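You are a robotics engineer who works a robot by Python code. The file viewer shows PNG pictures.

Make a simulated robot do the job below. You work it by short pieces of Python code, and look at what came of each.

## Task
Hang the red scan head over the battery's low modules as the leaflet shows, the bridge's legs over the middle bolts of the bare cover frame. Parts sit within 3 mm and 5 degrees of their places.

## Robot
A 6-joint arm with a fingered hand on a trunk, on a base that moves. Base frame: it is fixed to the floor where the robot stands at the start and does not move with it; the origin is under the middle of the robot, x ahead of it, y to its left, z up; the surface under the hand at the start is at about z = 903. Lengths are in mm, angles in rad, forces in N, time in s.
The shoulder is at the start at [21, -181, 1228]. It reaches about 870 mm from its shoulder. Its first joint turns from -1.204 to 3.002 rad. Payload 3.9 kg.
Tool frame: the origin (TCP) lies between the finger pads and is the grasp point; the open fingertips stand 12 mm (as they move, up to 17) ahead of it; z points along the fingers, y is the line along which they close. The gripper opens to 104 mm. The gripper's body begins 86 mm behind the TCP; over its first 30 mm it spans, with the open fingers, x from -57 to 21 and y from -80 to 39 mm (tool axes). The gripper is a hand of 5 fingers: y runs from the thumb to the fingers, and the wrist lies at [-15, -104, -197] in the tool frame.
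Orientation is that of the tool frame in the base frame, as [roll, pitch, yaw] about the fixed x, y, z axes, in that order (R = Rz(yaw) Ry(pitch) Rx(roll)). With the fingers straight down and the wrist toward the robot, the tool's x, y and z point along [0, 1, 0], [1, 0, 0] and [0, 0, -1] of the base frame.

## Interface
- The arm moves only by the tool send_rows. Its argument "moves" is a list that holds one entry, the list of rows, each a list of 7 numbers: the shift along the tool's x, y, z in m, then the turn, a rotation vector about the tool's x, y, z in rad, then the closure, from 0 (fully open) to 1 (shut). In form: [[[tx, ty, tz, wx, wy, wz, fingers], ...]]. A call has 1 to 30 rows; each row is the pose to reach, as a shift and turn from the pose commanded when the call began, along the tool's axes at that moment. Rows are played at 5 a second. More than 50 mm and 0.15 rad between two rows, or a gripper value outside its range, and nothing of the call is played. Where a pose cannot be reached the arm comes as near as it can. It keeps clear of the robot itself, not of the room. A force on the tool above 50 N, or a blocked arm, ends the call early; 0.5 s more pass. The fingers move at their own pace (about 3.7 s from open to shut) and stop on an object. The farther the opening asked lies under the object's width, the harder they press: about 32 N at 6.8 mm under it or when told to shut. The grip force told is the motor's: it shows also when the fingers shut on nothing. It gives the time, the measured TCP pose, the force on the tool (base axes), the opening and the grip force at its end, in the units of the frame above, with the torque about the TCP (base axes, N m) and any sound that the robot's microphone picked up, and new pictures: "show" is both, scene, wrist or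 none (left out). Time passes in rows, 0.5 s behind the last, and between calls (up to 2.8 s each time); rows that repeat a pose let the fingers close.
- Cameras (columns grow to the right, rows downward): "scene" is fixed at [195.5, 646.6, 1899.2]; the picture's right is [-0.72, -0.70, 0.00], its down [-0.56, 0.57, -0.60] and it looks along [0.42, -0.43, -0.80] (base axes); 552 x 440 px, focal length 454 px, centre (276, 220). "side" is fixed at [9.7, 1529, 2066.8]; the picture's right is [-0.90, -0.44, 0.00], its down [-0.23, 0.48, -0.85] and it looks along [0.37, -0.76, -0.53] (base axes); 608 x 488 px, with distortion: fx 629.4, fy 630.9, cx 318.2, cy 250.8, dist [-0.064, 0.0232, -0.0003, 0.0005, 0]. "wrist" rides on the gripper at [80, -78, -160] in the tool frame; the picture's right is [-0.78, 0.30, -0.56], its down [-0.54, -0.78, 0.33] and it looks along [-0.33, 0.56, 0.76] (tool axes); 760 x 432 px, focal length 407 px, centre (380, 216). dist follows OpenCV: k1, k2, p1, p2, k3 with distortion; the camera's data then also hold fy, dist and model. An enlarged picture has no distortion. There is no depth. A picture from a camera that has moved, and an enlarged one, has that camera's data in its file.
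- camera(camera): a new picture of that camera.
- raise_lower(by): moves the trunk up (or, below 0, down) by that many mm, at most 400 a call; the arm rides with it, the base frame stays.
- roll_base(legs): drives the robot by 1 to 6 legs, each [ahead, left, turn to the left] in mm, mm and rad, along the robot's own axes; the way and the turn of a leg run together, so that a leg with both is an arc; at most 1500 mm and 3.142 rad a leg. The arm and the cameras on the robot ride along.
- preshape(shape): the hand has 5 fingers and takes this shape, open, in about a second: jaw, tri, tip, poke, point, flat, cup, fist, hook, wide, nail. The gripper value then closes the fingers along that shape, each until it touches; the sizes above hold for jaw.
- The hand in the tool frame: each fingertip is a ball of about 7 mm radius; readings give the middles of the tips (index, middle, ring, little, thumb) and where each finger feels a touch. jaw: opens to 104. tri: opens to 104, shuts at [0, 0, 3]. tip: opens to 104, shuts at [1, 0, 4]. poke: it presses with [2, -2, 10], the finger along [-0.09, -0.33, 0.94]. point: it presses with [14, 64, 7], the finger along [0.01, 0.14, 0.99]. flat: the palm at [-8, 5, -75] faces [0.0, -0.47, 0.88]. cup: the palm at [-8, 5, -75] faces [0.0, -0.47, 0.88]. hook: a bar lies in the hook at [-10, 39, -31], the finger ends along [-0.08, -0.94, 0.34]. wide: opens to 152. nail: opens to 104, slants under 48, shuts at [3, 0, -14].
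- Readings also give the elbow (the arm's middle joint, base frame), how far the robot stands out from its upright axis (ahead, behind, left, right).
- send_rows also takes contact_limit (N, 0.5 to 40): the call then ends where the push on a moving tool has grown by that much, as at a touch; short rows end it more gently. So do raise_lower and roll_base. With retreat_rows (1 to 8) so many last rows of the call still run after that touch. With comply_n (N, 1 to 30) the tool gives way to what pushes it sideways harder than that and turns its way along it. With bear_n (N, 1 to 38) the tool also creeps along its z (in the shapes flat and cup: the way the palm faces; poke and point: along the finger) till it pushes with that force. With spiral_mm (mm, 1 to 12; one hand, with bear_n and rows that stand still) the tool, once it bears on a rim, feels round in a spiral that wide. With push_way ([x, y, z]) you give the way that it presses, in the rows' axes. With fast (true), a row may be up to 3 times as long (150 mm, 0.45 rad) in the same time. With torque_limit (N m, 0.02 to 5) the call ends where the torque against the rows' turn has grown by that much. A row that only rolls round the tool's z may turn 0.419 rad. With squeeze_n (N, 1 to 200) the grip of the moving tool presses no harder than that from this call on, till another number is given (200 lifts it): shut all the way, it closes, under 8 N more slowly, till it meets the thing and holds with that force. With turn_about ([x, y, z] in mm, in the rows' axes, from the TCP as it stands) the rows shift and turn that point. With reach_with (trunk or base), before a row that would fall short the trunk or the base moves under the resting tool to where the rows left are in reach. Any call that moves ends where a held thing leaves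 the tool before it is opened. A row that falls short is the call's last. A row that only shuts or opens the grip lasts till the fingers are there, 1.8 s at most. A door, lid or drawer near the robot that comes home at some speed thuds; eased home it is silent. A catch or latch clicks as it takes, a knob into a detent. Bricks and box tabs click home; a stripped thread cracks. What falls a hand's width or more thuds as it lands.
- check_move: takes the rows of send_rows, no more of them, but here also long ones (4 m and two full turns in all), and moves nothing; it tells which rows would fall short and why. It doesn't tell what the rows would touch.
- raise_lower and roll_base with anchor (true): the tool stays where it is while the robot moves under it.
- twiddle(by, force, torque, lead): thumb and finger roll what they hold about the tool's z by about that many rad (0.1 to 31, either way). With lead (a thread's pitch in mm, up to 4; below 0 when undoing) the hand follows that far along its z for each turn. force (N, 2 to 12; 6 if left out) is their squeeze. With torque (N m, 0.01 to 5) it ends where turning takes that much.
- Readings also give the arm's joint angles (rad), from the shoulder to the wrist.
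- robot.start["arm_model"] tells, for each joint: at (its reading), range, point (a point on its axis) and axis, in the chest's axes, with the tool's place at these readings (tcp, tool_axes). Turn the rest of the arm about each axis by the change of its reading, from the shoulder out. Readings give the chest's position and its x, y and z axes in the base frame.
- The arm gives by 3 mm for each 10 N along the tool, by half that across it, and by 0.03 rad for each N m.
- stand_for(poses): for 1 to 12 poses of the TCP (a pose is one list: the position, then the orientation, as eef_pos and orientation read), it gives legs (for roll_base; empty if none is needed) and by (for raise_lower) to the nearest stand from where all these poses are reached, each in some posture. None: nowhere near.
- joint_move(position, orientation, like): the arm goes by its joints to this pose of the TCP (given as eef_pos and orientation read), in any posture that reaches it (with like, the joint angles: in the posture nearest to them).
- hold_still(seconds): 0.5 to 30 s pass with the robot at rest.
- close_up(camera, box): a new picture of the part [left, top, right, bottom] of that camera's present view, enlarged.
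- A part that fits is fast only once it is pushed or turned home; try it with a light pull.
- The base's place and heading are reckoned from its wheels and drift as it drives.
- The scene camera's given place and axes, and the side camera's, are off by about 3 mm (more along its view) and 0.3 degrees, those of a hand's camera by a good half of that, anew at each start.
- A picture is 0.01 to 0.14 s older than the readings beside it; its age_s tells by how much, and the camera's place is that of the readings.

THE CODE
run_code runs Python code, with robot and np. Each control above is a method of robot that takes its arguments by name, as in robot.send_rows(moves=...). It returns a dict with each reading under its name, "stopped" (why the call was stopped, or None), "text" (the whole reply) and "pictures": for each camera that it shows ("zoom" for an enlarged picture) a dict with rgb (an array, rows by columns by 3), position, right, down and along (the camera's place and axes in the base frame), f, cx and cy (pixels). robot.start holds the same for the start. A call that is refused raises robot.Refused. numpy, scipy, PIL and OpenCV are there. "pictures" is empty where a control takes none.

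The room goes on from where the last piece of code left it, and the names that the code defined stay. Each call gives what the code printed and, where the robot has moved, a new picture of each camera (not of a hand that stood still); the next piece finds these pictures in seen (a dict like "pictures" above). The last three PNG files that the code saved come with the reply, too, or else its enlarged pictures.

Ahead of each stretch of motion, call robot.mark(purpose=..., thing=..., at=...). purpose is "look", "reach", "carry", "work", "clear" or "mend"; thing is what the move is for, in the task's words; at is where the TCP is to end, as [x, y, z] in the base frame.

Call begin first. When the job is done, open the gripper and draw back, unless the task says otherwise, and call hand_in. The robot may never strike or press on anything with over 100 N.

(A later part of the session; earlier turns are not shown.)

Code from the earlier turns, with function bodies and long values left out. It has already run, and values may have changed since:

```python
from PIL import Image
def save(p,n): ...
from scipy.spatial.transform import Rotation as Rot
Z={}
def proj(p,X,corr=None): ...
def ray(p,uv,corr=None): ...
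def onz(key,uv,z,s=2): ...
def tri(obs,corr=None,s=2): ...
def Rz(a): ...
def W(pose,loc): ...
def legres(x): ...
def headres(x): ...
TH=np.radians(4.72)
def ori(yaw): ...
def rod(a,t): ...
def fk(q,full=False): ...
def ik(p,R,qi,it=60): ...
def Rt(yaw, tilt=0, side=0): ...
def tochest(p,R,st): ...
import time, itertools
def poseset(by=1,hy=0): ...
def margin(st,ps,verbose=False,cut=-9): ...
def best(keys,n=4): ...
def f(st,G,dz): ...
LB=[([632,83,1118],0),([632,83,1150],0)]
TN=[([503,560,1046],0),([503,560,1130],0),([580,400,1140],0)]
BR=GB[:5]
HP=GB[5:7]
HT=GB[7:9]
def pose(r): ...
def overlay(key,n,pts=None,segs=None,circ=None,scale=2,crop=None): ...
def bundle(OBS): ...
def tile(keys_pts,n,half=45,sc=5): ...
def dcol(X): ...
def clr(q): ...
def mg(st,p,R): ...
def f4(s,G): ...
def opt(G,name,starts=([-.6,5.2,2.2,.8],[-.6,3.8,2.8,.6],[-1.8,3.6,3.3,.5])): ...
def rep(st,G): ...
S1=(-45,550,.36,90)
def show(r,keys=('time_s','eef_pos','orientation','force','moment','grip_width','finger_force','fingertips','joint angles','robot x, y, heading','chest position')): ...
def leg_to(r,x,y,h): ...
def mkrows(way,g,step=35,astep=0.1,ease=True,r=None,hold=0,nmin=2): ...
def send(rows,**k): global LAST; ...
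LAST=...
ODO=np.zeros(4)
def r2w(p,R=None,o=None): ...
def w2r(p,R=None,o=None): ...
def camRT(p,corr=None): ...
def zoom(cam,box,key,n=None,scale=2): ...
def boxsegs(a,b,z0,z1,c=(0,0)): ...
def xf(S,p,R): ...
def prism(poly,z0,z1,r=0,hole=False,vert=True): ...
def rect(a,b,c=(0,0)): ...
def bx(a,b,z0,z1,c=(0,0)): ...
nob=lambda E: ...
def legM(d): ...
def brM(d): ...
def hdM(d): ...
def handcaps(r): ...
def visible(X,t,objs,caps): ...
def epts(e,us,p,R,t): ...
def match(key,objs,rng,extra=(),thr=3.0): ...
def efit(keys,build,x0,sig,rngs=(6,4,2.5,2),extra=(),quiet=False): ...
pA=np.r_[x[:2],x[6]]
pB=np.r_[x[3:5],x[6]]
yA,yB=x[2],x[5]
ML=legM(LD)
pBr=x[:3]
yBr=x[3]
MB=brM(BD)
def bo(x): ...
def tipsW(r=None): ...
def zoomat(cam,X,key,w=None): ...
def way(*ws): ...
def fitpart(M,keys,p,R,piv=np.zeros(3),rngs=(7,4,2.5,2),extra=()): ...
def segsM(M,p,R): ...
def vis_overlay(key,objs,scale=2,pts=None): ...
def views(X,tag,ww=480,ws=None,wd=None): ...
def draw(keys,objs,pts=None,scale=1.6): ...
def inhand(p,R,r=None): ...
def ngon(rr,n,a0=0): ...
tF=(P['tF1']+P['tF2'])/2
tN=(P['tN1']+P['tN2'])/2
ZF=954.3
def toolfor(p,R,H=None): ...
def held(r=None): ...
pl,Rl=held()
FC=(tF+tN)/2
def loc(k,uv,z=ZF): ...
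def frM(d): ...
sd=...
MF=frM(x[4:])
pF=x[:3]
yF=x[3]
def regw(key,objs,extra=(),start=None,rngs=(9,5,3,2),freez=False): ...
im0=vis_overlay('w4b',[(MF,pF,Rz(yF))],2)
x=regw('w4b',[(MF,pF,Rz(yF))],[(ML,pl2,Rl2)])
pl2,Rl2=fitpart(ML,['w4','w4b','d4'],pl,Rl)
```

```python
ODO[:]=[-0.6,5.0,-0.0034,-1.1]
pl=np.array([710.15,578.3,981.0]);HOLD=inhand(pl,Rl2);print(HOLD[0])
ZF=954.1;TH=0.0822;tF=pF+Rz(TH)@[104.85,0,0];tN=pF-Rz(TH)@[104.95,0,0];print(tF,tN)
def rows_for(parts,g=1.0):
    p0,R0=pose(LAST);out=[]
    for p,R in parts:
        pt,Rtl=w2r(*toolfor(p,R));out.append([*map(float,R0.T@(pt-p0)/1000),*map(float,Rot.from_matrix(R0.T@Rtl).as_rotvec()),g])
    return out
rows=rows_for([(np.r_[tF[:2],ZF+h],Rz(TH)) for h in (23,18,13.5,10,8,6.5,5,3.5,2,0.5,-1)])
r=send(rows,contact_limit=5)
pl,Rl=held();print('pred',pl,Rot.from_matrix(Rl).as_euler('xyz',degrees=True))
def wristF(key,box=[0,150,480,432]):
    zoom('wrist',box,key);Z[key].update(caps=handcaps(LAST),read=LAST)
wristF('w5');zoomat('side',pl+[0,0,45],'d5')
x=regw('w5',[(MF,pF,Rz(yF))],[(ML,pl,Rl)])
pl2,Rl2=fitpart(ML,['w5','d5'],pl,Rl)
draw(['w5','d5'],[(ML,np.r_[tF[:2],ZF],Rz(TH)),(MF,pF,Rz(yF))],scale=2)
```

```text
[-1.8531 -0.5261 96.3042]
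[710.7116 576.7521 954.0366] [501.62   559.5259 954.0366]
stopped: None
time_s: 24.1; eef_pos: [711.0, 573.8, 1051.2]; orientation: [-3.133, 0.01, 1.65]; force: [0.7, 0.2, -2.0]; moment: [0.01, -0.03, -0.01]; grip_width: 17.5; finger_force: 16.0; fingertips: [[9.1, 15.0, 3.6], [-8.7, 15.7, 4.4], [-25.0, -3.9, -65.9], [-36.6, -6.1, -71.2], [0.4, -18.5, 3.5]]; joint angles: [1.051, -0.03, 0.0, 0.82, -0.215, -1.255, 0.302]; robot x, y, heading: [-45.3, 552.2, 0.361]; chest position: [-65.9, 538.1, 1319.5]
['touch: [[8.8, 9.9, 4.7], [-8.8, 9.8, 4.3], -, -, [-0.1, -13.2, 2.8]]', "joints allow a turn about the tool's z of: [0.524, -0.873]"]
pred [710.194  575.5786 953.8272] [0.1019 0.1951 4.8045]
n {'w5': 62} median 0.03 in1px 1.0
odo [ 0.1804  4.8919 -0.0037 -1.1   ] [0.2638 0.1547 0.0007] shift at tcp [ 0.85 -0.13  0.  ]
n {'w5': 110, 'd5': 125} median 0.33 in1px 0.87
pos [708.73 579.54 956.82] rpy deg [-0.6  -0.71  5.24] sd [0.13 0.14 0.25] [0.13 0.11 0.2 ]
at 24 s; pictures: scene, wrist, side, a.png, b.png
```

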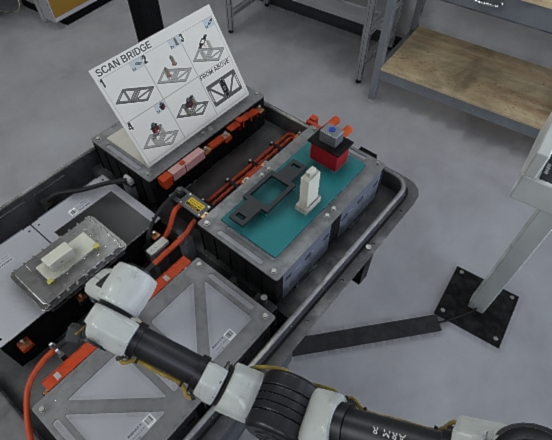

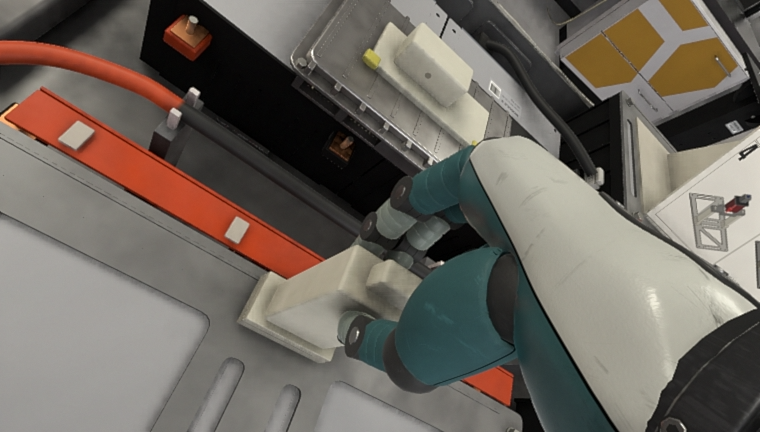

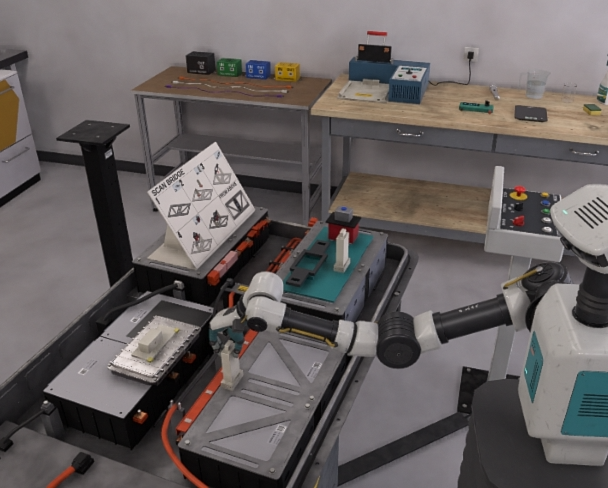

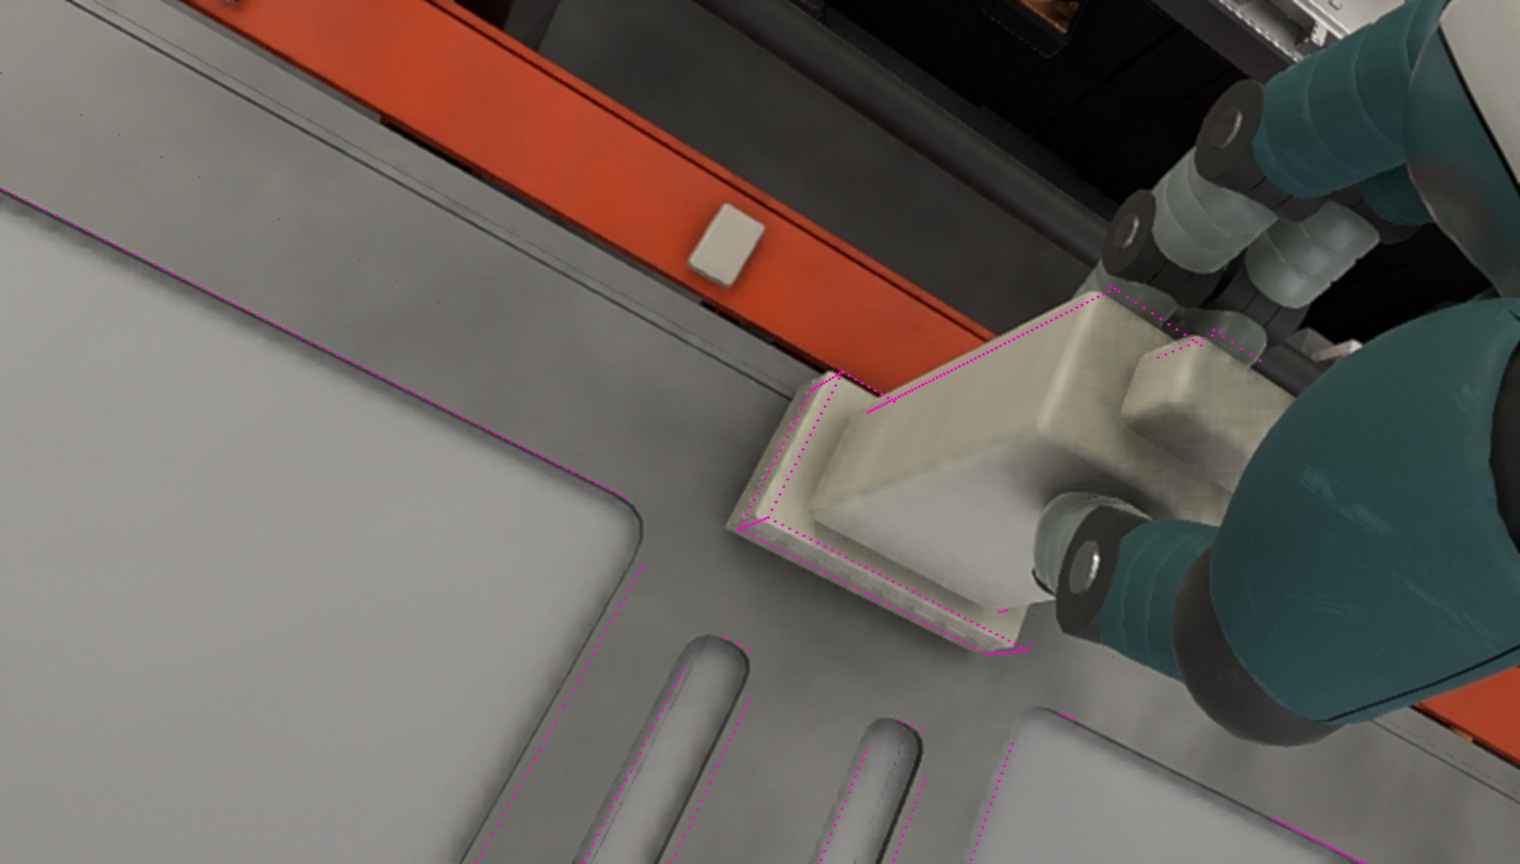

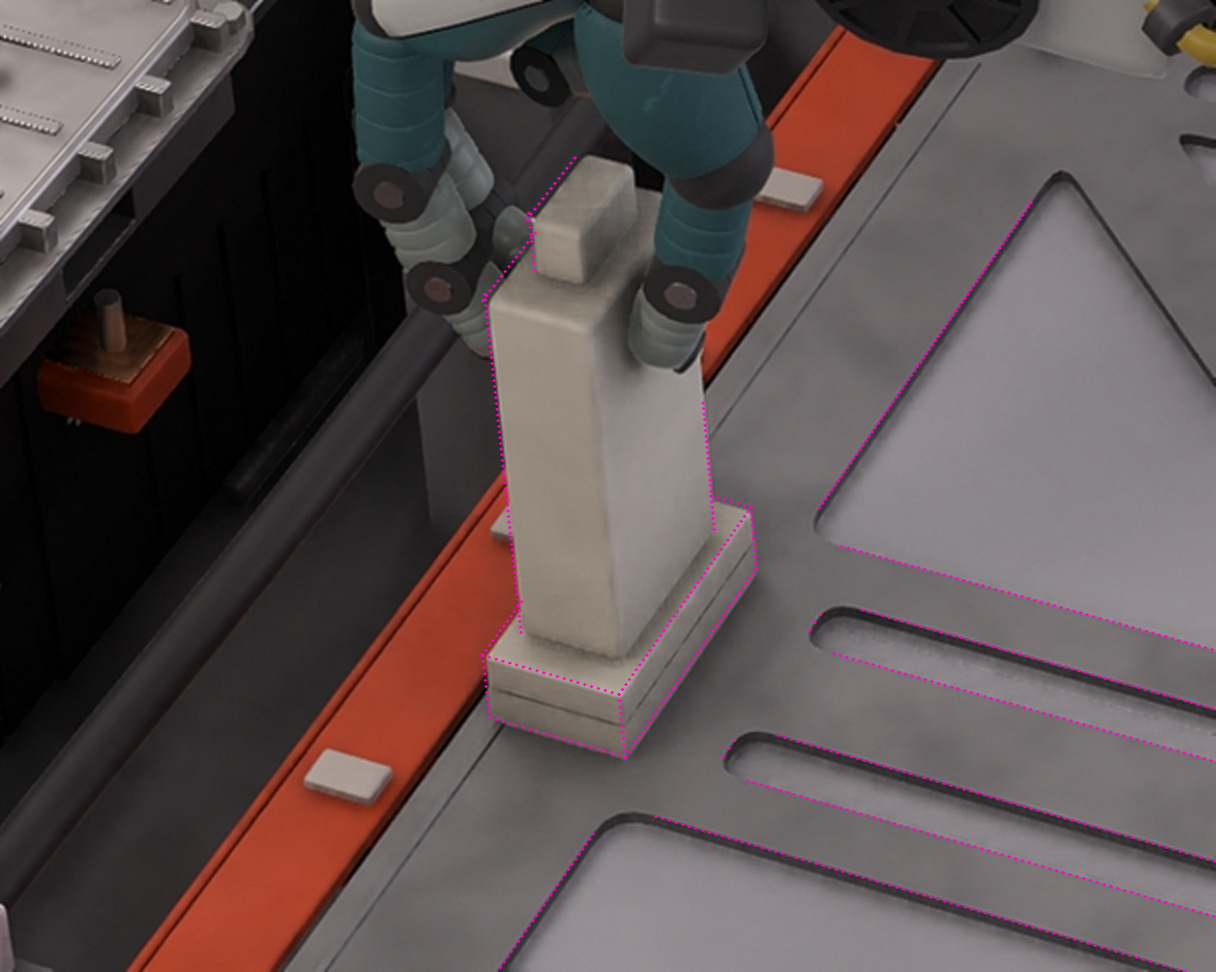

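```python
def score(key,objs,extra):
    return sum(len(m[3]) for m in match(key,objs,1.25,extra))
def regw2(key,objs,extra=(),span=4,freez=False):
    best=[]
    for dx in np.arange(-span,span+.1,.8):
        for dy in np.arange(-span,span+.1,.8):
            Z[key]['odo']=ODO+[dx,dy,0,0];best.append((score(key,objs,extra),dx,dy))
    best.sort(reverse=True);return regw(key,objs,extra,start=ODO+[best[0][1],best[0][2],0,0],rngs=(2.5,2,2),freez=freez)
def fitz(M,keys,p,R,z,rngs=(6,3,2),extra=(),level=False):
    def b(x): return [(M,np.r_[p[:2]+x[:2],z],(Rz(x[2]) if level else Rot.from_rotvec(x[2:]).as_matrix())@R)]
    x,sd=efit(keys,b,np.zeros(3 if level else 5),[5,5,.08,.08,.08][:3 if level else 5],rngs=rngs,extra=extra,quiet=True);_,pn,Rn=b(x)[0]
    print(keys,'pos',pn.round(2),'rpy',Rot.from_matrix(Rn).as_euler('xyz',degrees=True).round(2));return pn,Rn
t=time.time();x=regw2('w5',[(MF,pF,Rz(yF))],[(ML,pl,Rl)]);print(time.time()-t)
pl2,Rl2=fitpart(ML,['w5','d5'],pl,Rl)
for z in (954.1,955):
    for k in ('w5','d5'): fitz(ML,[k],pl,Rl,z)
for k in ('w2','w3','w4','w4b','w5'):
    c=Z[k];p,R=pose(c['read']);print(k,R.T@(c['position']-p),R.T@c['along'],R.T@c['right'])
```

```text
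n {'w5': 91} median 0.24 in1px 1.0
odo [ 0.2937  2.9319 -0.0038 -1.1   ] [0.2504 0.0726 0.0007] shift at tcp [ 1.01 -2.11  0.  ]
3.7113215923309326
n {'w5': 110, 'd5': 127} median 0.27 in1px 0.97
pos [709.94 577.24 953.62] rpy deg [-0.01 -0.18  4.76] sd [0.12 0.12 0.24] [0.12 0.1  0.18]
['w5'] pos [709.74 577.28 954.1 ] rpy [-0.23 -0.43  4.67]
['d5'] pos [709.85 577.52 954.1 ] rpy [-0.17 -0.28  4.84]
['w5'] pos [709.53 577.41 955.  ] rpy [-0.34 -0.59  4.77]
['d5'] pos [709.3  578.25 955.  ] rpy [-0.2  -0.31  4.85]
w2 [  79.9043  -76.7462 -160.2854] [-0.3335  0.5554  0.7618] [-0.7768  0.296  -0.5559]
w3 [  80.1338  -76.8535 -160.1249] [-0.3345  0.5555  0.7612] [-0.7759  0.2961 -0.5571]
w4 [  78.7386  -76.4121 -162.4125] [-0.3337  0.5538  0.7627] [-0.7762  0.2977 -0.5558]
w4b [  78.7386  -76.4121 -162.4125] [-0.3337  0.5538  0.7627] [-0.7762  0.2977 -0.5558]
w5 [  82.3543  -78.2687 -159.0649] [-0.3346  0.5577  0.7597] [-0.7746  0.2964 -0.5586]
at 24 s; pictures: none, as the robot has not moved
```

```python
def relrows(ds,g=1.0):
    p0,R0=r2w(*pose(LAST));return [[*map(float,R0.T@np.array(d)/1000),0,0,0,g] for d in ds]
r=send(relrows([(0.8,-0.6,-0.3),(0.8,-0.6,-1.2),(0.8,-0.6,-2.0)]),contact_limit=5)
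pl,Rl=held();print('pred',pl)
wristF('w6');zoomat('side',pl+[0,0,45],'d6')
x=regw2('w6',[(MF,pF,Rz(yF))],[(ML,pl,Rl)])
pl2,Rl2=fitpart(ML,['w6','d6'],tF,Rz(TH))
for k in ('w6','d6'): fitz(ML,[k],pl2,Rl2,ZF)
```

```text
stopped: None
time_s: 24.9; eef_pos: [711.2, 573.2, 1051.2]; orientation: [-3.137, 0.011, 1.653]; force: [0.7, 0.7, 0.6]; moment: [0.0, 0.02, 0.01]; grip_width: 17.5; finger_force: 16.4; fingertips: [[9.1, 15.0, 3.6], [-8.7, 15.7, 4.4], [-25.0, -3.9, -65.9], [-36.6, -6.1, -71.2], [0.4, -18.5, 3.5]]; joint angles: [1.054, -0.026, 0.0, 0.812, -0.211, -1.248, 0.3]; robot x, y, heading: [-45.3, 552.3, 0.361]; chest position: [-66.1, 538.1, 1319.5]
['touch: [[9.1, 10.4, 3.7], [-8.4, 10.2, 4.0], -, -, [0.5, -14.5, 2.1]]', "joints allow a turn about the tool's z of: [0.698, -0.698]"]
pred [710.7923 574.9089 953.8254]
n {'w6': 85} median 0.23 in1px 0.99
odo [-0.4621  4.8085 -0.0027 -1.1   ] [0.2908 0.0732 0.0008] shift at tcp [-0.06 -0.12  0.  ]
n {'w6': 109, 'd6': 126} median 0.25 in1px 0.97
pos [711.53 576.37 953.76] rpy deg [-0.04 -0.2   4.79] sd [0.1  0.12 0.23] [0.11 0.09 0.16]
['w6'] pos [711.44 576.41 954.1 ] rpy [-0.16 -0.39  4.74]
['d6'] pos [711.42 576.49 954.1 ] rpy [-0.21 -0.24  4.89]
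at 25 s; pictures: scene, wrist, side, 070_zoom.png, 071_zoom.png
```

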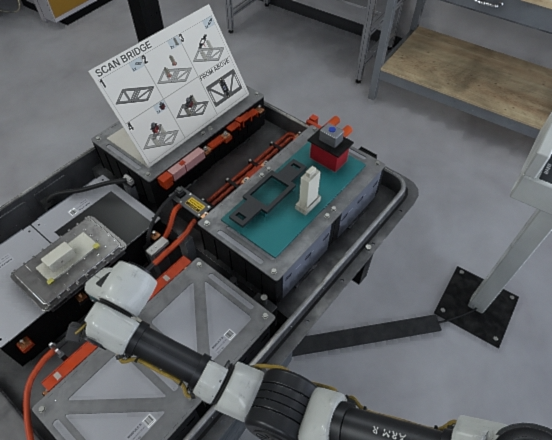

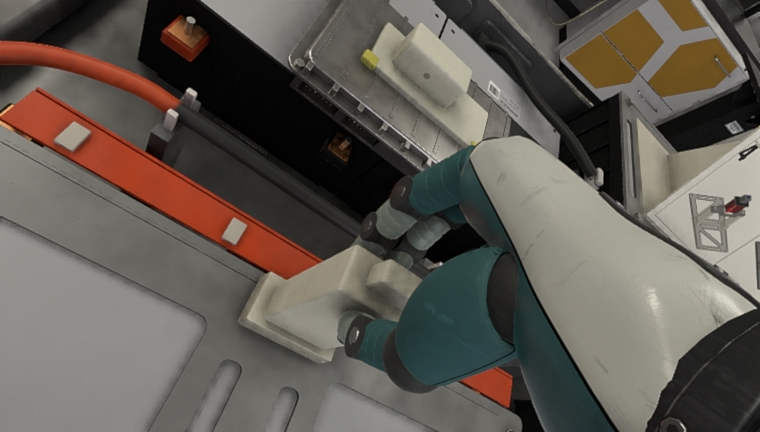

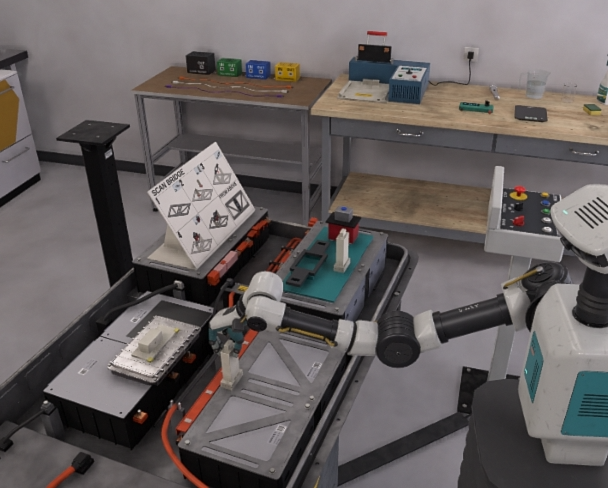

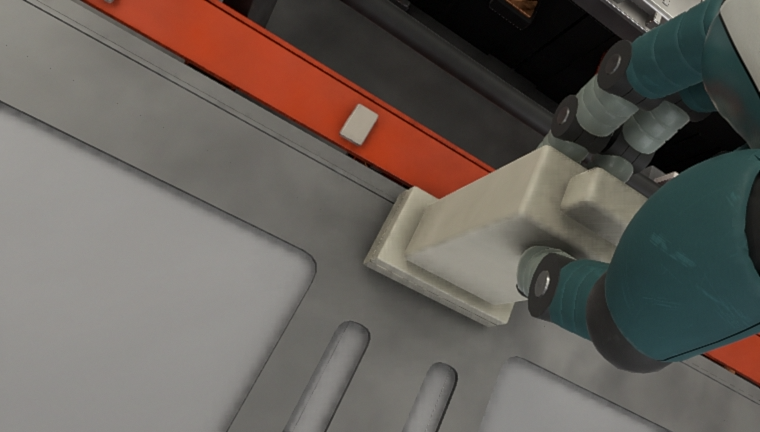

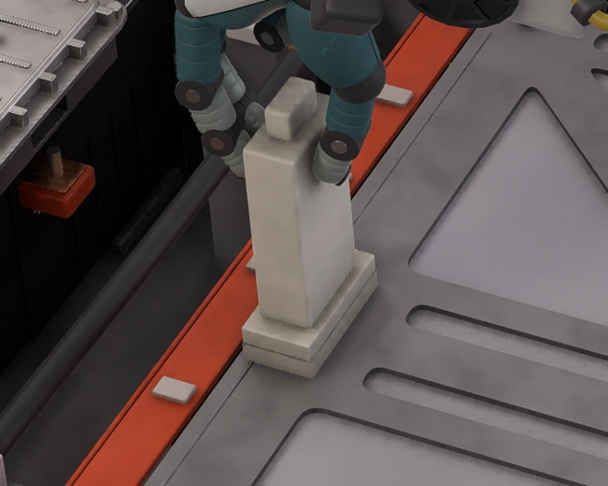

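```python
b=np.array(LAST['robot x, y, heading']);CP=Rz(-b[2])@(np.array(LAST['chest position'])-np.r_[b[:2],90]);CR=Rz(-b[2])@np.array(LAST['chest axes']).T;print(CP,CR)
rep(S1,LB+[([631,82,1190],0)]+TN)
for st in [(-179,340,.67),(-150,400,.58),(-140,430,.54),(-130,450,.52),(-150,450,.52)]: rep(st+(90,),LB+TN+BR)
for st in [(-59,378,.56),(-45,378,.55),(-50,370,.57),(-40,390,.53)]: rep(st+(90,),BR+HP+HT)
pn,Rn=r2w(*pose(LAST));gB=np.r_[pB[:2],1123]
rowsB=mkrows(way((pn+[0,0,35],Rn),(pn+[0,-4,68],Rn),([690,480,1165],Rt(TH)),([640,170,1195],Rt(TH)),(gB+[1,0,62],Rt(TH))),0.56,step=42)
print(len(rowsB),robot.check_move(moves=[rowsB])['text'])
```

```text
[ -24.4749   -5.938  1229.5   ] [[ 1.     -0.0021  0.0063]
 [ 0.0021  1.     -0.002 ]
 [-0.0063  0.0019  1.    ]]
(-45, 550, 0.36, 90) [0.27, 0.28, 0.3, -0.31, 0.02, 0.11]
(-179, 340, 0.67, 90) [0.32, 0.32, 0.32, 0.33, 0.38, -0.53, -0.52, -0.62, -0.62, -0.57]
(-150, 400, 0.58, 90) [0.34, 0.33, 0.27, 0.27, 0.32, -0.49, -0.47, -0.52, -0.52, -0.48]
(-140, 430, 0.54, 90) [0.32, 0.31, 0.2, 0.26, 0.29, -0.5, -0.48, -0.48, -0.48, -0.46]
(-130, 450, 0.52, 90) [0.32, 0.32, 0.14, 0.25, 0.27, -0.49, -0.47, -0.45, -0.44, -0.43]
(-150, 450, 0.52, 90) [0.23, 0.23, 0.23, 0.29, 0.32, -0.59, -0.58, -0.51, -0.51, -0.52]
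(-59, 378, 0.56, 90) [0.37, 0.39, 0.2, 0.21, 0.34, 0.23, 0.19, 0.22, 0.22]
(-45, 378, 0.55, 90) [0.41, 0.42, 0.25, 0.24, 0.38, 0.17, 0.22, 0.19, 0.19]
(-50, 370, 0.57, 90) [0.41, 0.42, 0.23, 0.25, 0.37, 0.15, 0.2, 0.21, 0.21]
(-40, 390, 0.53, 90) [0.41, 0.42, 0.28, 0.21, 0.37, 0.2, 0.24, 0.17, 0.18]
16 every row is in reach
fingertips at the last pose, as now bent (base frame): [[645.0, 88.0, 1181.0], [647.0, 70.0, 1181.0], [629.0, 52.0, 1251.0], [628.0, 40.0, 1256.0], [612.0, 76.0, 1182.0]]
at 25 s; pictures: scene, wrist, side
```

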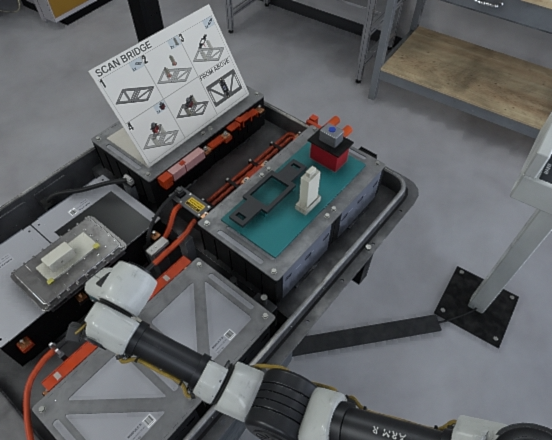

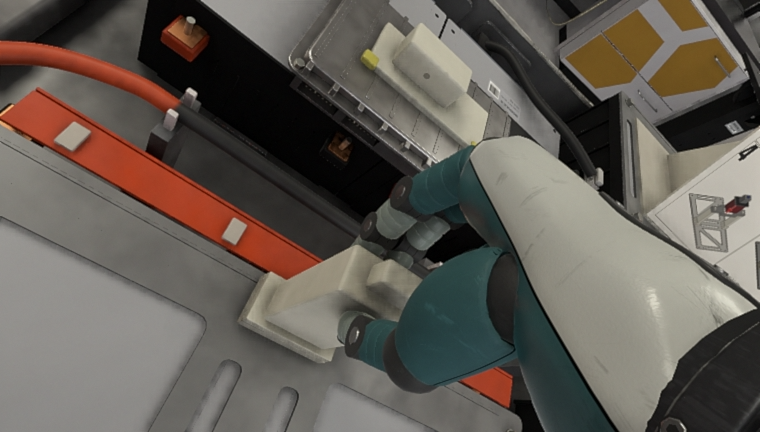

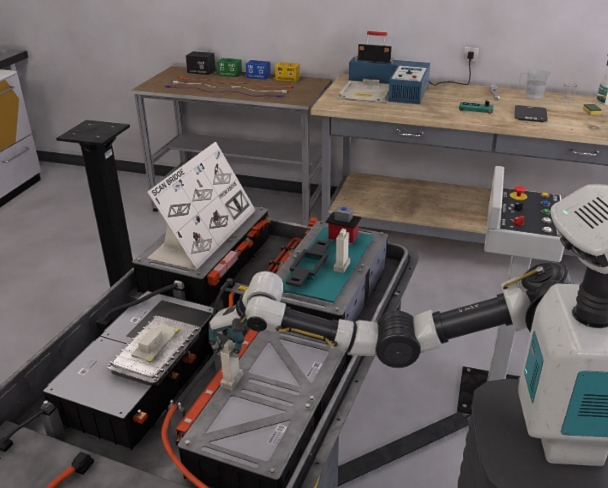

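```python
robot.mark(purpose='clear',thing="first of the bridge's legs",at=[float(v) for v in pose(LAST)[0]])
r=send([[0,0,0,0,0,0,0.56]])
print(r['grip_width'])
if r['grip_width']>40:
    robot.mark(purpose='reach',thing="second of the bridge's legs",at=[float(v) for v in w2r(gB)])
    r=send(rowsB)
    zoomat('scene',tF+[0,0,55],'s7');zoomat('side',tF+[0,0,55],'d7')
    pLF,RLF=fitpart(ML,['s7','d7'],tF,Rz(TH));draw(['s7','d7'],[(ML,pLF,RLF)]);print(tF)
```

```text
stopped: None
time_s: 26.4; eef_pos: [711.9, 574.9, 1049.0]; orientation: [-3.133, 0.011, 1.651]; force: [0.2, 0.0, 0.6]; moment: [0.02, 0.03, -0.01]; grip_width: 44.4; finger_force: 0.1; fingertips: [[9.2, 29.9, 3.9], [-8.1, 30.4, 3.8], [-25.0, -7.0, -56.0], [-37.0, -6.7, -62.7], [-0.4, -31.4, 2.9]]; joint angles: [1.052, -0.026, 0.0, 0.808, -0.213, -1.244, 0.302]; robot x, y, heading: [-45.3, 552.2, 0.361]; chest position: [-66.3, 538.0, 1319.5]
['mean force: [0.33, 0.35, 0.45]', "joints allow a turn about the tool's z of: [0.698, -0.698]"]
44.4
stopped: None
time_s: 30.1; eef_pos: [632.0, 76.4, 1184.2]; orientation: [-3.137, -0.001, 1.65]; force: [0.4, -0.3, -1.0]; moment: [0.01, -0.03, 0.01]; grip_width: 44.5; finger_force: 0.1; fingertips: [[9.2, 29.9, 3.9], [-8.1, 30.4, 3.8], [-25.0, -7.0, -54.8], [-37.3, -8.7, -60.7], [-0.4, -31.4, 2.9]]; joint angles: [0.89, 1.051, 0.0, 1.126, 0.833, -1.534, -0.155]; robot x, y, heading: [-45.3, 552.2, 0.361]; chest position: [-66.8, 534.1, 1319.5]
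["joints allow a turn about the tool's z of: [1.745, -0.349]"]
n {'s7': 160, 'd7': 153} median 0.28 in1px 0.92
pos [711.57 576.54 954.01] rpy deg [ 0.06 -0.15  4.93] sd [0.14 0.07 0.19] [0.06 0.12 0.18]
[710.7116 576.7521 954.0366]
at 30 s; pictures: scene, wrist, side, a.png, b.png
```

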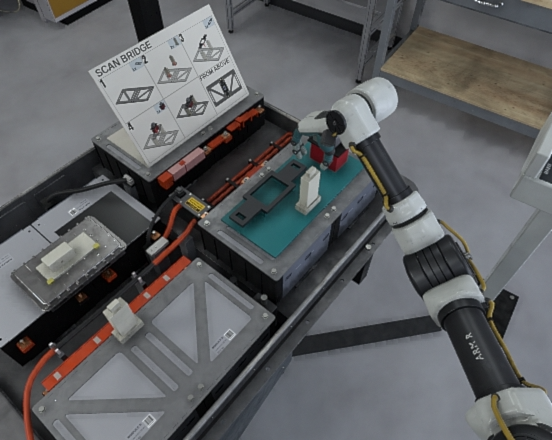

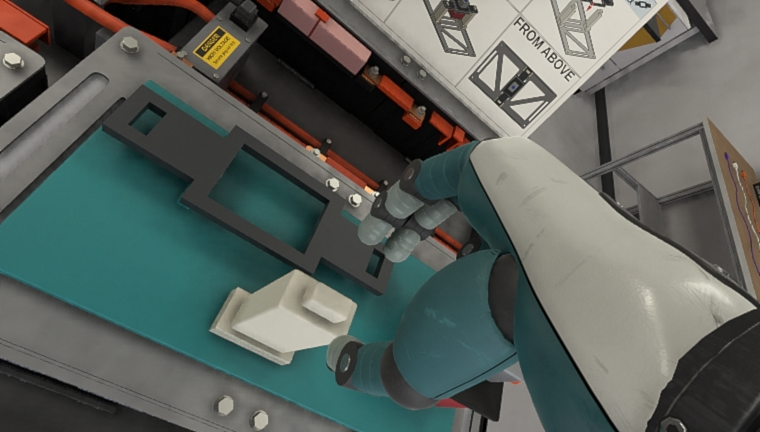

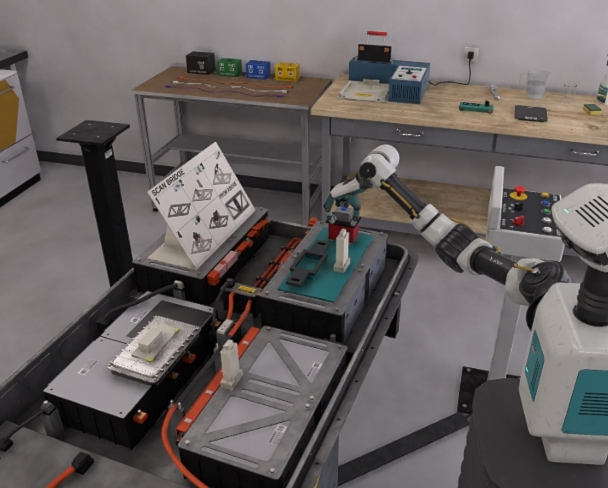

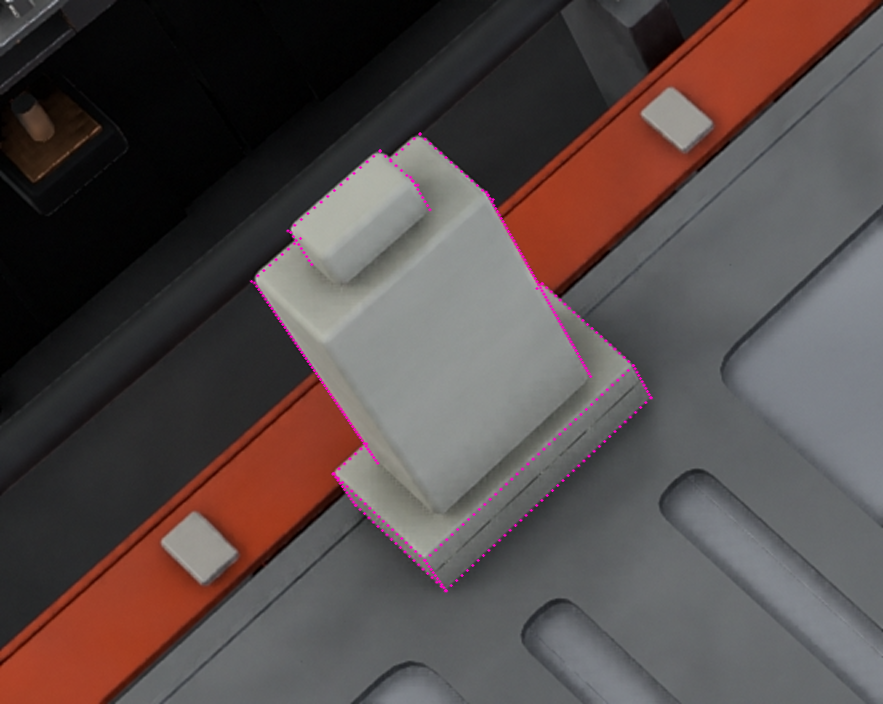

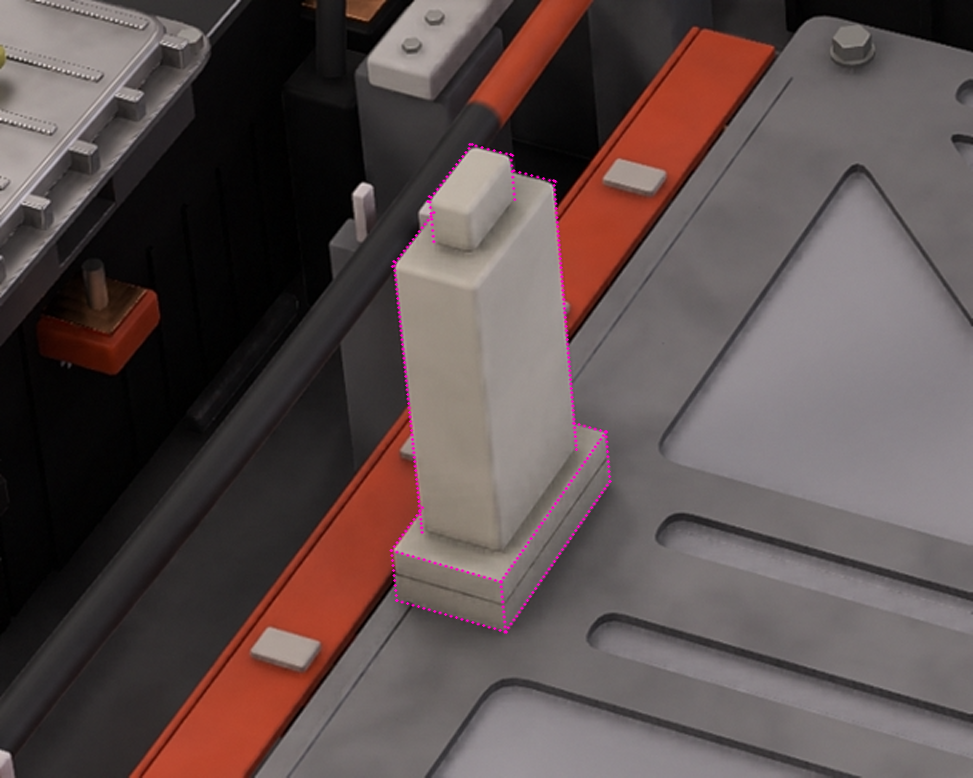

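```python
S2=(-145,412,.56,90);rep(S2,LB+TN)
r=robot.roll_base(legs=[leg_to(LAST,*S2[:3])],anchor=True);LAST=r;show(r)
def wristF(key,box=[0,150,480,432]):
    z=robot.close_up(camera='wrist',box=box);p=z['pictures']['zoom'];p.update(cam='wrist',odo=ODO.copy(),caps=handcaps(LAST),read=LAST);Z[key]=p
    pt,R=pose(LAST);print(key,'cam in tool',(R.T@(p['position']-pt)).round(2))
wristF('w8',[60,100,520,400])
x=regw2('w8',[(ML,pB,Rz(yB)),(MB,pBr,Rz(yBr))],span=8,freez=True)
draw(['w8'],[(ML,pB,Rz(yB)),(MB,pBr,Rz(yBr))])
print(robot.camera(camera='wrist')['text'])
```

```text
(-145, 412, 0.56, 90) [0.33, 0.33, 0.25, 0.26, 0.31]
stopped: None
time_s: 34.4; eef_pos: [634.5, 81.5, 1183.8]; orientation: [-3.136, -0.004, 1.66]; force: [0.4, -1.0, -0.6]; moment: [0.02, 0.01, -0.03]; grip_width: 44.5; finger_force: 0.0; fingertips: [[9.2, 29.9, 3.9], [-8.1, 30.4, 3.8], [-25.0, -7.0, -54.8], [-37.3, -8.7, -60.7], [-0.4, -31.4, 2.9]]; joint angles: [1.0, 0.955, 0.0, 1.023, 0.595, -1.515, -0.049]; robot x, y, heading: [-140.8, 410.6, 0.567]; chest position: [-162.7, 391.4, 1319.4]
w8 cam in tool [  80.87  -77.26 -160.45]
n {'w8': 491} median 0.01 in1px 0.97
odo [-1.7766  0.0818 -0.0029 -2.4938] [0.1299 0.0671 0.0006 0.1635] shift at tcp [-1.07 -4.91 -1.39]
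taken
at 34 s; pictures: scene, wrist, side, a.png
```

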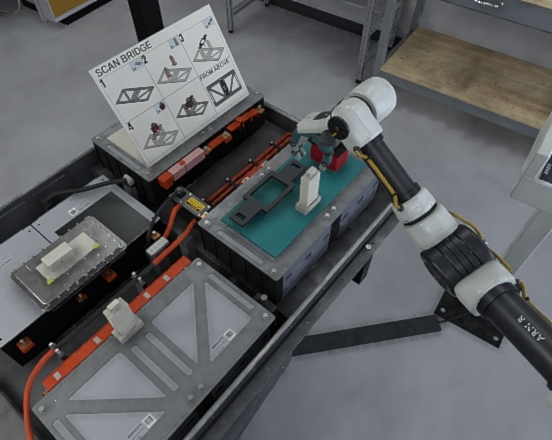

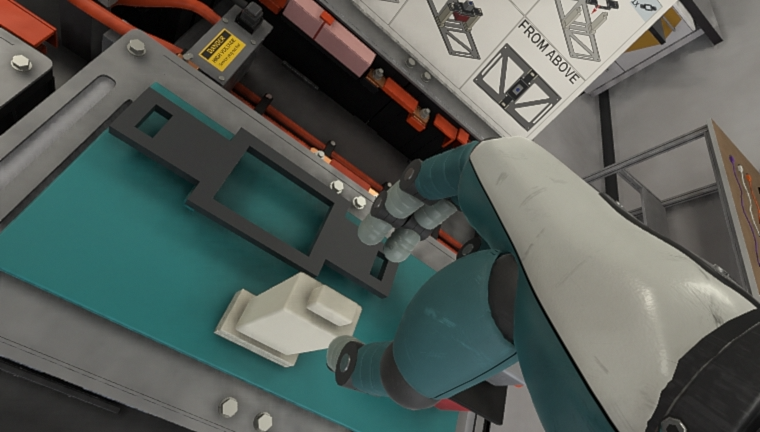

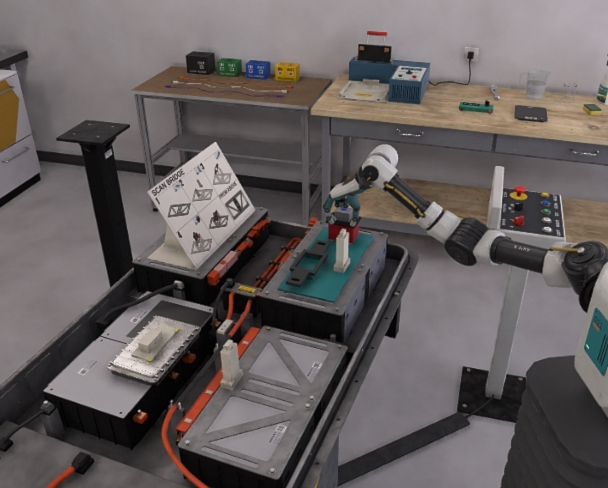

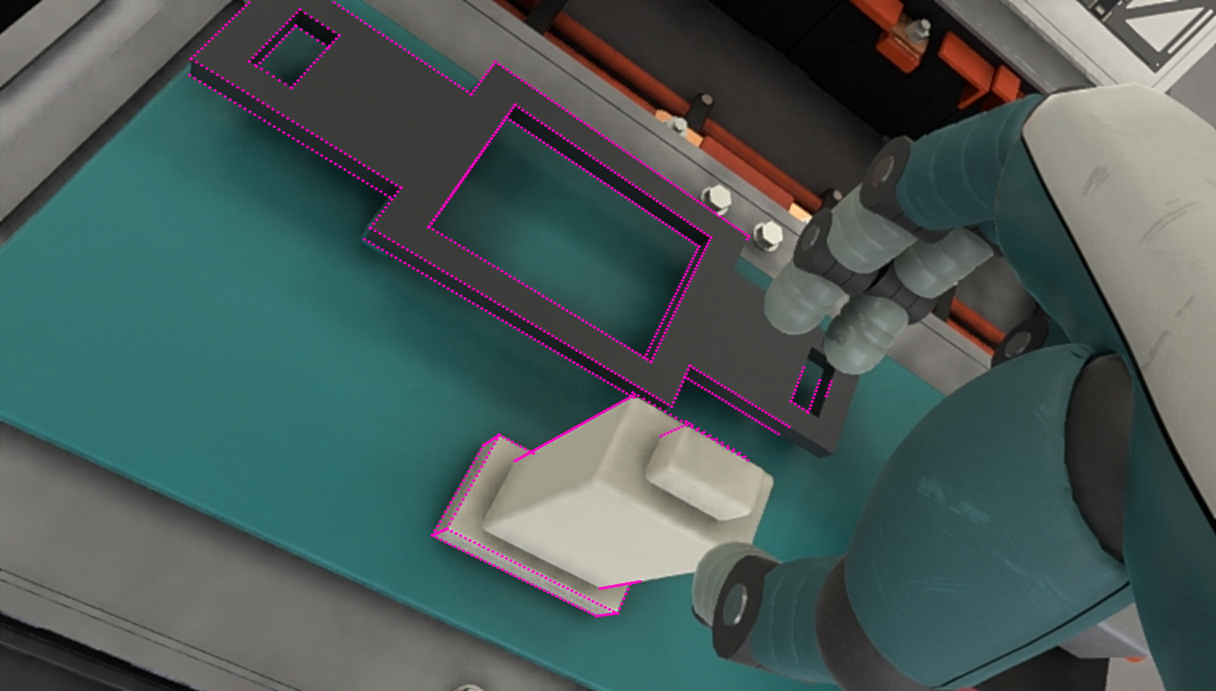

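```python
HE_t=np.array([80.2,-77.6,-160.2])
Rs=[]
for k in ('w1t','w2','w3','w4','w5','w6','w8'):
    c=Z[k];Rs.append(pose(c['read'])[1].T@np.array([c['right'],c['down'],c['along']]).T)
HE_R=Rot.from_matrix(np.array(Rs)).mean().as_matrix()
def tcp_cam(key):
    R,t=camRT(Z[key],corr={});Rtl=R@HE_R.T;return t-Rtl@HE_t,Rtl
def sync(key):
    """make ODO such that LAST's reading maps to the TCP as the wrist picture gives it"""
    p,R=tcp_cam(key);ODO[2]=Z[key]['odo'][2];d=p-r2w(pose(LAST)[0]);ODO[[0,1,3]]+=d;print('tcp',p.round(2),'rpy',Rot.from_matrix(R).as_euler('xyz').round(4),'ODO',ODO)
print('first grasp: tcp-leg',(tcp_cam('w2')[0]-pA))
sync('w8')
gB=np.r_[pB[:2],1123]+Rz(TH)@[1.0,0,0]
r=send(mkrows(way((gB+[0,0,35],Rt(TH)),(gB,Rt(TH))),(0.56,0.62),step=25,hold=1))
wristF('w9',[60,100,520,400]);x=regw2('w9',[(ML,pB,Rz(yB)),(MB,pBr,Rz(yBr))],span=3.2,freez=True);sync('w9');print((tipsW()-pB)@Rz(TH))
```

```text
first grasp: tcp-leg [-1.5133  3.0001 96.298 ]
tcp [ 632.24   82.1  1181.55] rpy [-3.1356 -0.0038  1.656 ] ODO [-1.6244  0.6402 -0.0029 -2.2544]
stopped: None
time_s: 35.9; eef_pos: [632.0, 82.1, 1124.8]; orientation: [-3.14, 0.004, 1.652]; force: [-0.4, 0.2, 0.1]; moment: [0.02, 0.04, 0.0]; grip_width: 40.6; finger_force: 0.1; fingertips: [[9.8, 27.5, 3.9], [-7.7, 26.3, 3.2], [-25.0, -7.0, -54.8], [-35.6, -7.7, -62.1], [0.4, -28.2, 3.3]]; joint angles: [0.775, 0.993, 0.0, 1.096, 0.7, -1.381, 0.038]; robot x, y, heading: [-140.8, 410.6, 0.567]; chest position: [-162.9, 391.1, 1319.4]
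["joints allow a turn about the tool's z of: [1.396, -0.524]"]
w9 cam in tool [  78.76  -75.86 -159.5 ]
n {'w9': 335} median 0.03 in1px 0.97
odo [-1.6276  1.2083 -0.004  -1.4041] [0.168  0.0786 0.0008 0.1728] shift at tcp [-0.23  0.56  0.85]
tcp [ 631.47   82.16 1122.66] rpy [-3.1408  0.0028  1.6481] ODO [ 0.3286  0.1063 -0.004  -2.1418]
[[ 28.4567   9.9116  92.2876]
 [ 27.1712  -7.5793  93.0595]
 [ -6.1204 -24.4824 151.1812]
 [ -6.8611 -35.0496 158.5246]
 [-27.2881   0.7902  93.0139]]
at 36 s; pictures: scene, wrist, side, 085_zoom.png
```

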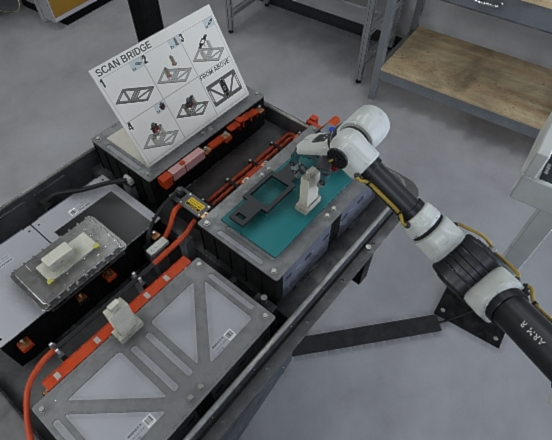

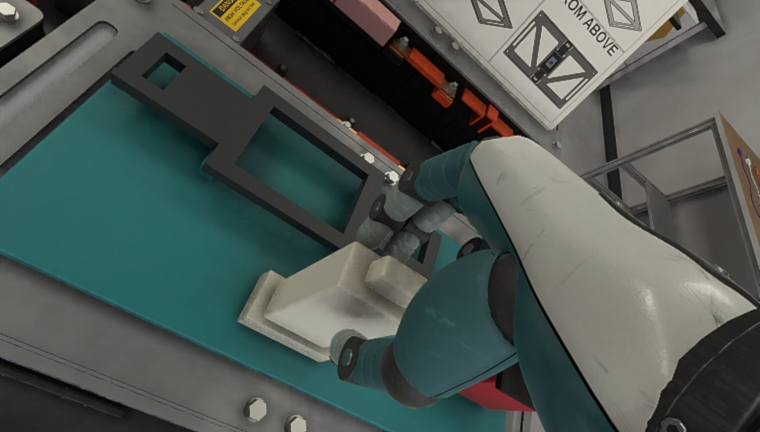

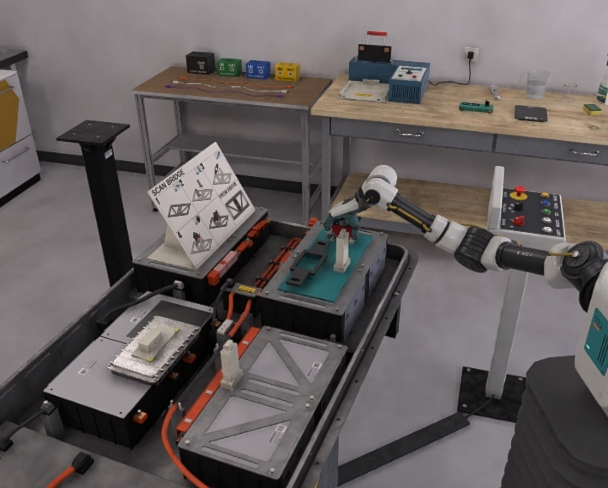

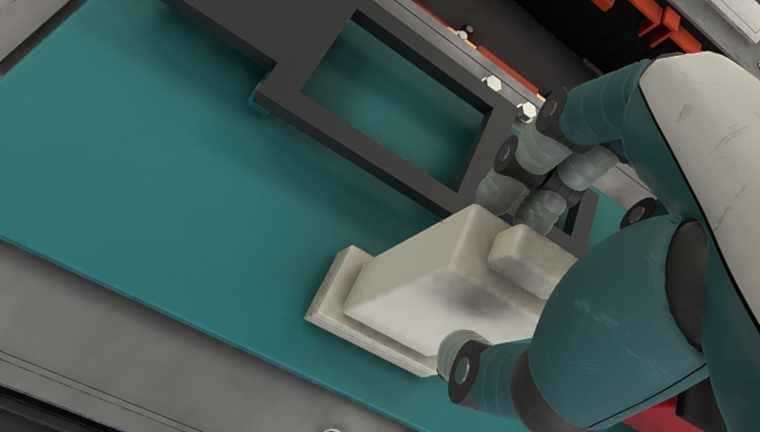

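```python
r=send([[0,0,0,0,0,0,1.0]]*2,squeeze_n=16)
wristF('w10',[60,100,520,400]);x=regw2('w10',[(MB,pBr,Rz(yBr))],[(ML,pB,Rz(yB))],span=3.2,freez=True);sync('w10')
zoomat('scene',pB+[0,0,55],'s10');zoomat('side',pB+[0,0,55],'d10')
pl,Rl=fitpart(ML,['w10','s10','d10'],pB,Rz(yB));HOLD=inhand(pl,Rl);print(HOLD[0])
tN2=np.array([501.9,559.4,ZF])
pe,Re=toolfor(tN2+[0,0,24],Rz(TH));pn,Rn=r2w(*pose(LAST))
rows=mkrows(way((pn+[0,2,22],Rn),(pn+[-10,45,42],Rn),([555,360,1160],Re),([pe[0]+3,pe[1]-20,pe[2]+28],Re),(pe,Re)),1.0,step=38,hold=1)
ck=robot.check_move(moves=[rows]);print(len(rows),ck['text'])
if ck['text'].startswith('every row') and 10<r['grip_width']<26:
    robot.mark(purpose='carry',thing="second of the bridge's legs",at=[float(v) for v in w2r(pe-[0,0,24])])
    r=send(rows)
    pl,Rl=held();print('pred',pl)
    wristF('w11',[0,60,520,432]);zoomat('side',pl+[0,0,40],'d11')
    x=regw2('w11',[(MF,pF,Rz(yF)),(ML,pLF,RLF)],[(ML,pl,Rl)],span=4.8,freez=True);sync('w11')
    pl,Rl=held();print('pred',pl)
    pl2,Rl2=fitpart(ML,['w11','d11'],pl,Rl)
    for k in ('w11','d11'): fitz(ML,[k],pl2,Rl2,pl[2])
    draw(['w11','d11'],[(ML,pl2,Rl2),(MF,pF,Rz(yF)),(ML,pLF,RLF)])
```

```text
stopped: None
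time_s: 38.4; eef_pos: [632.2, 82.3, 1124.6]; orientation: [-3.139, 0.004, 1.653]; force: [0.3, 0.4, -0.2]; moment: [0.02, -0.05, -0.02]; grip_width: 18.3; finger_force: 16.2; fingertips: [[7.6, 15.3, 4.1], [-7.7, 14.9, 3.6], [-24.4, -6.8, -64.5], [-36.9, -6.1, -69.9], [0.2, -18.8, 2.4]]; joint angles: [0.773, 0.993, 0.0, 1.096, 0.702, -1.379, 0.038]; robot x, y, heading: [-140.8, 410.6, 0.567]; chest position: [-162.7, 391.2, 1319.4]
['mean force: [0.11, 0.18, -0.03]', 'touch: [[8.2, 9.6, 4.3], [-8.3, 9.4, 3.4], -, -, [0.0, -13.9, 1.5]]', "joints allow a turn about the tool's z of: [1.396, -0.524]"]
w10 cam in tool [  78.74  -76.05 -159.52]
n {'w10': 248} median 0.02 in1px 1.0
odo [-1.392   1.3954 -0.005  -1.5262] [0.2313 0.1284 0.0011 0.2488] shift at tcp [-1.95  1.28  0.62]
tcp [ 631.64   82.47 1122.45] rpy [-3.141   0.0028  1.6475] ODO [ 0.5316  0.2311 -0.005  -2.1461]
n {'w10': 111, 's10': 121, 'd10': 136} median 0.25 in1px 0.92
pos [ 629.39   81.85 1026.43] rpy deg [ 0.05 -0.07  4.55] sd [0.09 0.11 0.18] [0.1  0.07 0.14]
[-0.0625 -2.0484 96.028 ]
18 every row is in reach
fingertips at the last pose, as now bent (base frame): [[516.0, 568.0, 1074.0], [517.0, 552.0, 1074.0], [498.0, 533.0, 1143.0], [499.0, 521.0, 1148.0], [483.0, 557.0, 1076.0]]
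stopped: None
time_s: 42.7; eef_pos: [500.0, 559.3, 1078.7]; orientation: [-3.14, 0.004, 1.66]; force: [0.4, -0.5, -1.7]; moment: [0.0, 0.03, 0.02]; grip_width: 18.3; finger_force: 16.4; fingertips: [[7.6, 15.3, 4.1], [-7.7, 14.9, 3.6], [-25.6, -5.7, -65.6], [-37.3, -6.3, -70.9], [0.2, -18.8, 2.4]]; joint angles: [0.794, -0.14, 0.0, 1.396, -0.421, -1.604, 0.405]; robot x, y, heading: [-140.8, 410.6, 0.567]; chest position: [-165.0, 395.4, 1320.2]
['touch: [[7.6, 10.0, 5.1], [-8.2, 10.3, 3.9], -, -, [0.5, -13.8, 3.1]]', "joints allow a turn about the tool's z of: [1.396, -1.92]"]
pred [499.6726 559.4971 980.5303]
w11 cam in tool [  79.53  -77.12 -158.8 ]
n {'w11': 299} median 0.29 in1px 0.82
odo [-2.3387  1.5999 -0.0082 -1.3917] [0.7215 0.1528 0.0012 0.7351] shift at tcp [-2.03  1.75  0.75]
tcp [ 500.56  561.35 1075.98] rpy [-3.1414  0.0035  1.6519] ODO [-1.5757  1.0691 -0.0082 -2.7207]
pred [498.3989 560.7221 979.9557]
n {'w11': 114, 'd11': 134} median 0.26 in1px 0.9
pos [497.58 560.67 981.25] rpy deg [-0.07  0.21  5.09] sd [0.12 0.17 0.24] [0.13 0.09 0.19]
['w11'] pos [497.73 560.52 979.96] rpy [-0.19  0.08  4.61]
['d11'] pos [498.31 559.2  979.96] rpy [-0.35  0.18  5.17]
at 43 s; pictures: scene, wrist, side, a.png, b.png
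```

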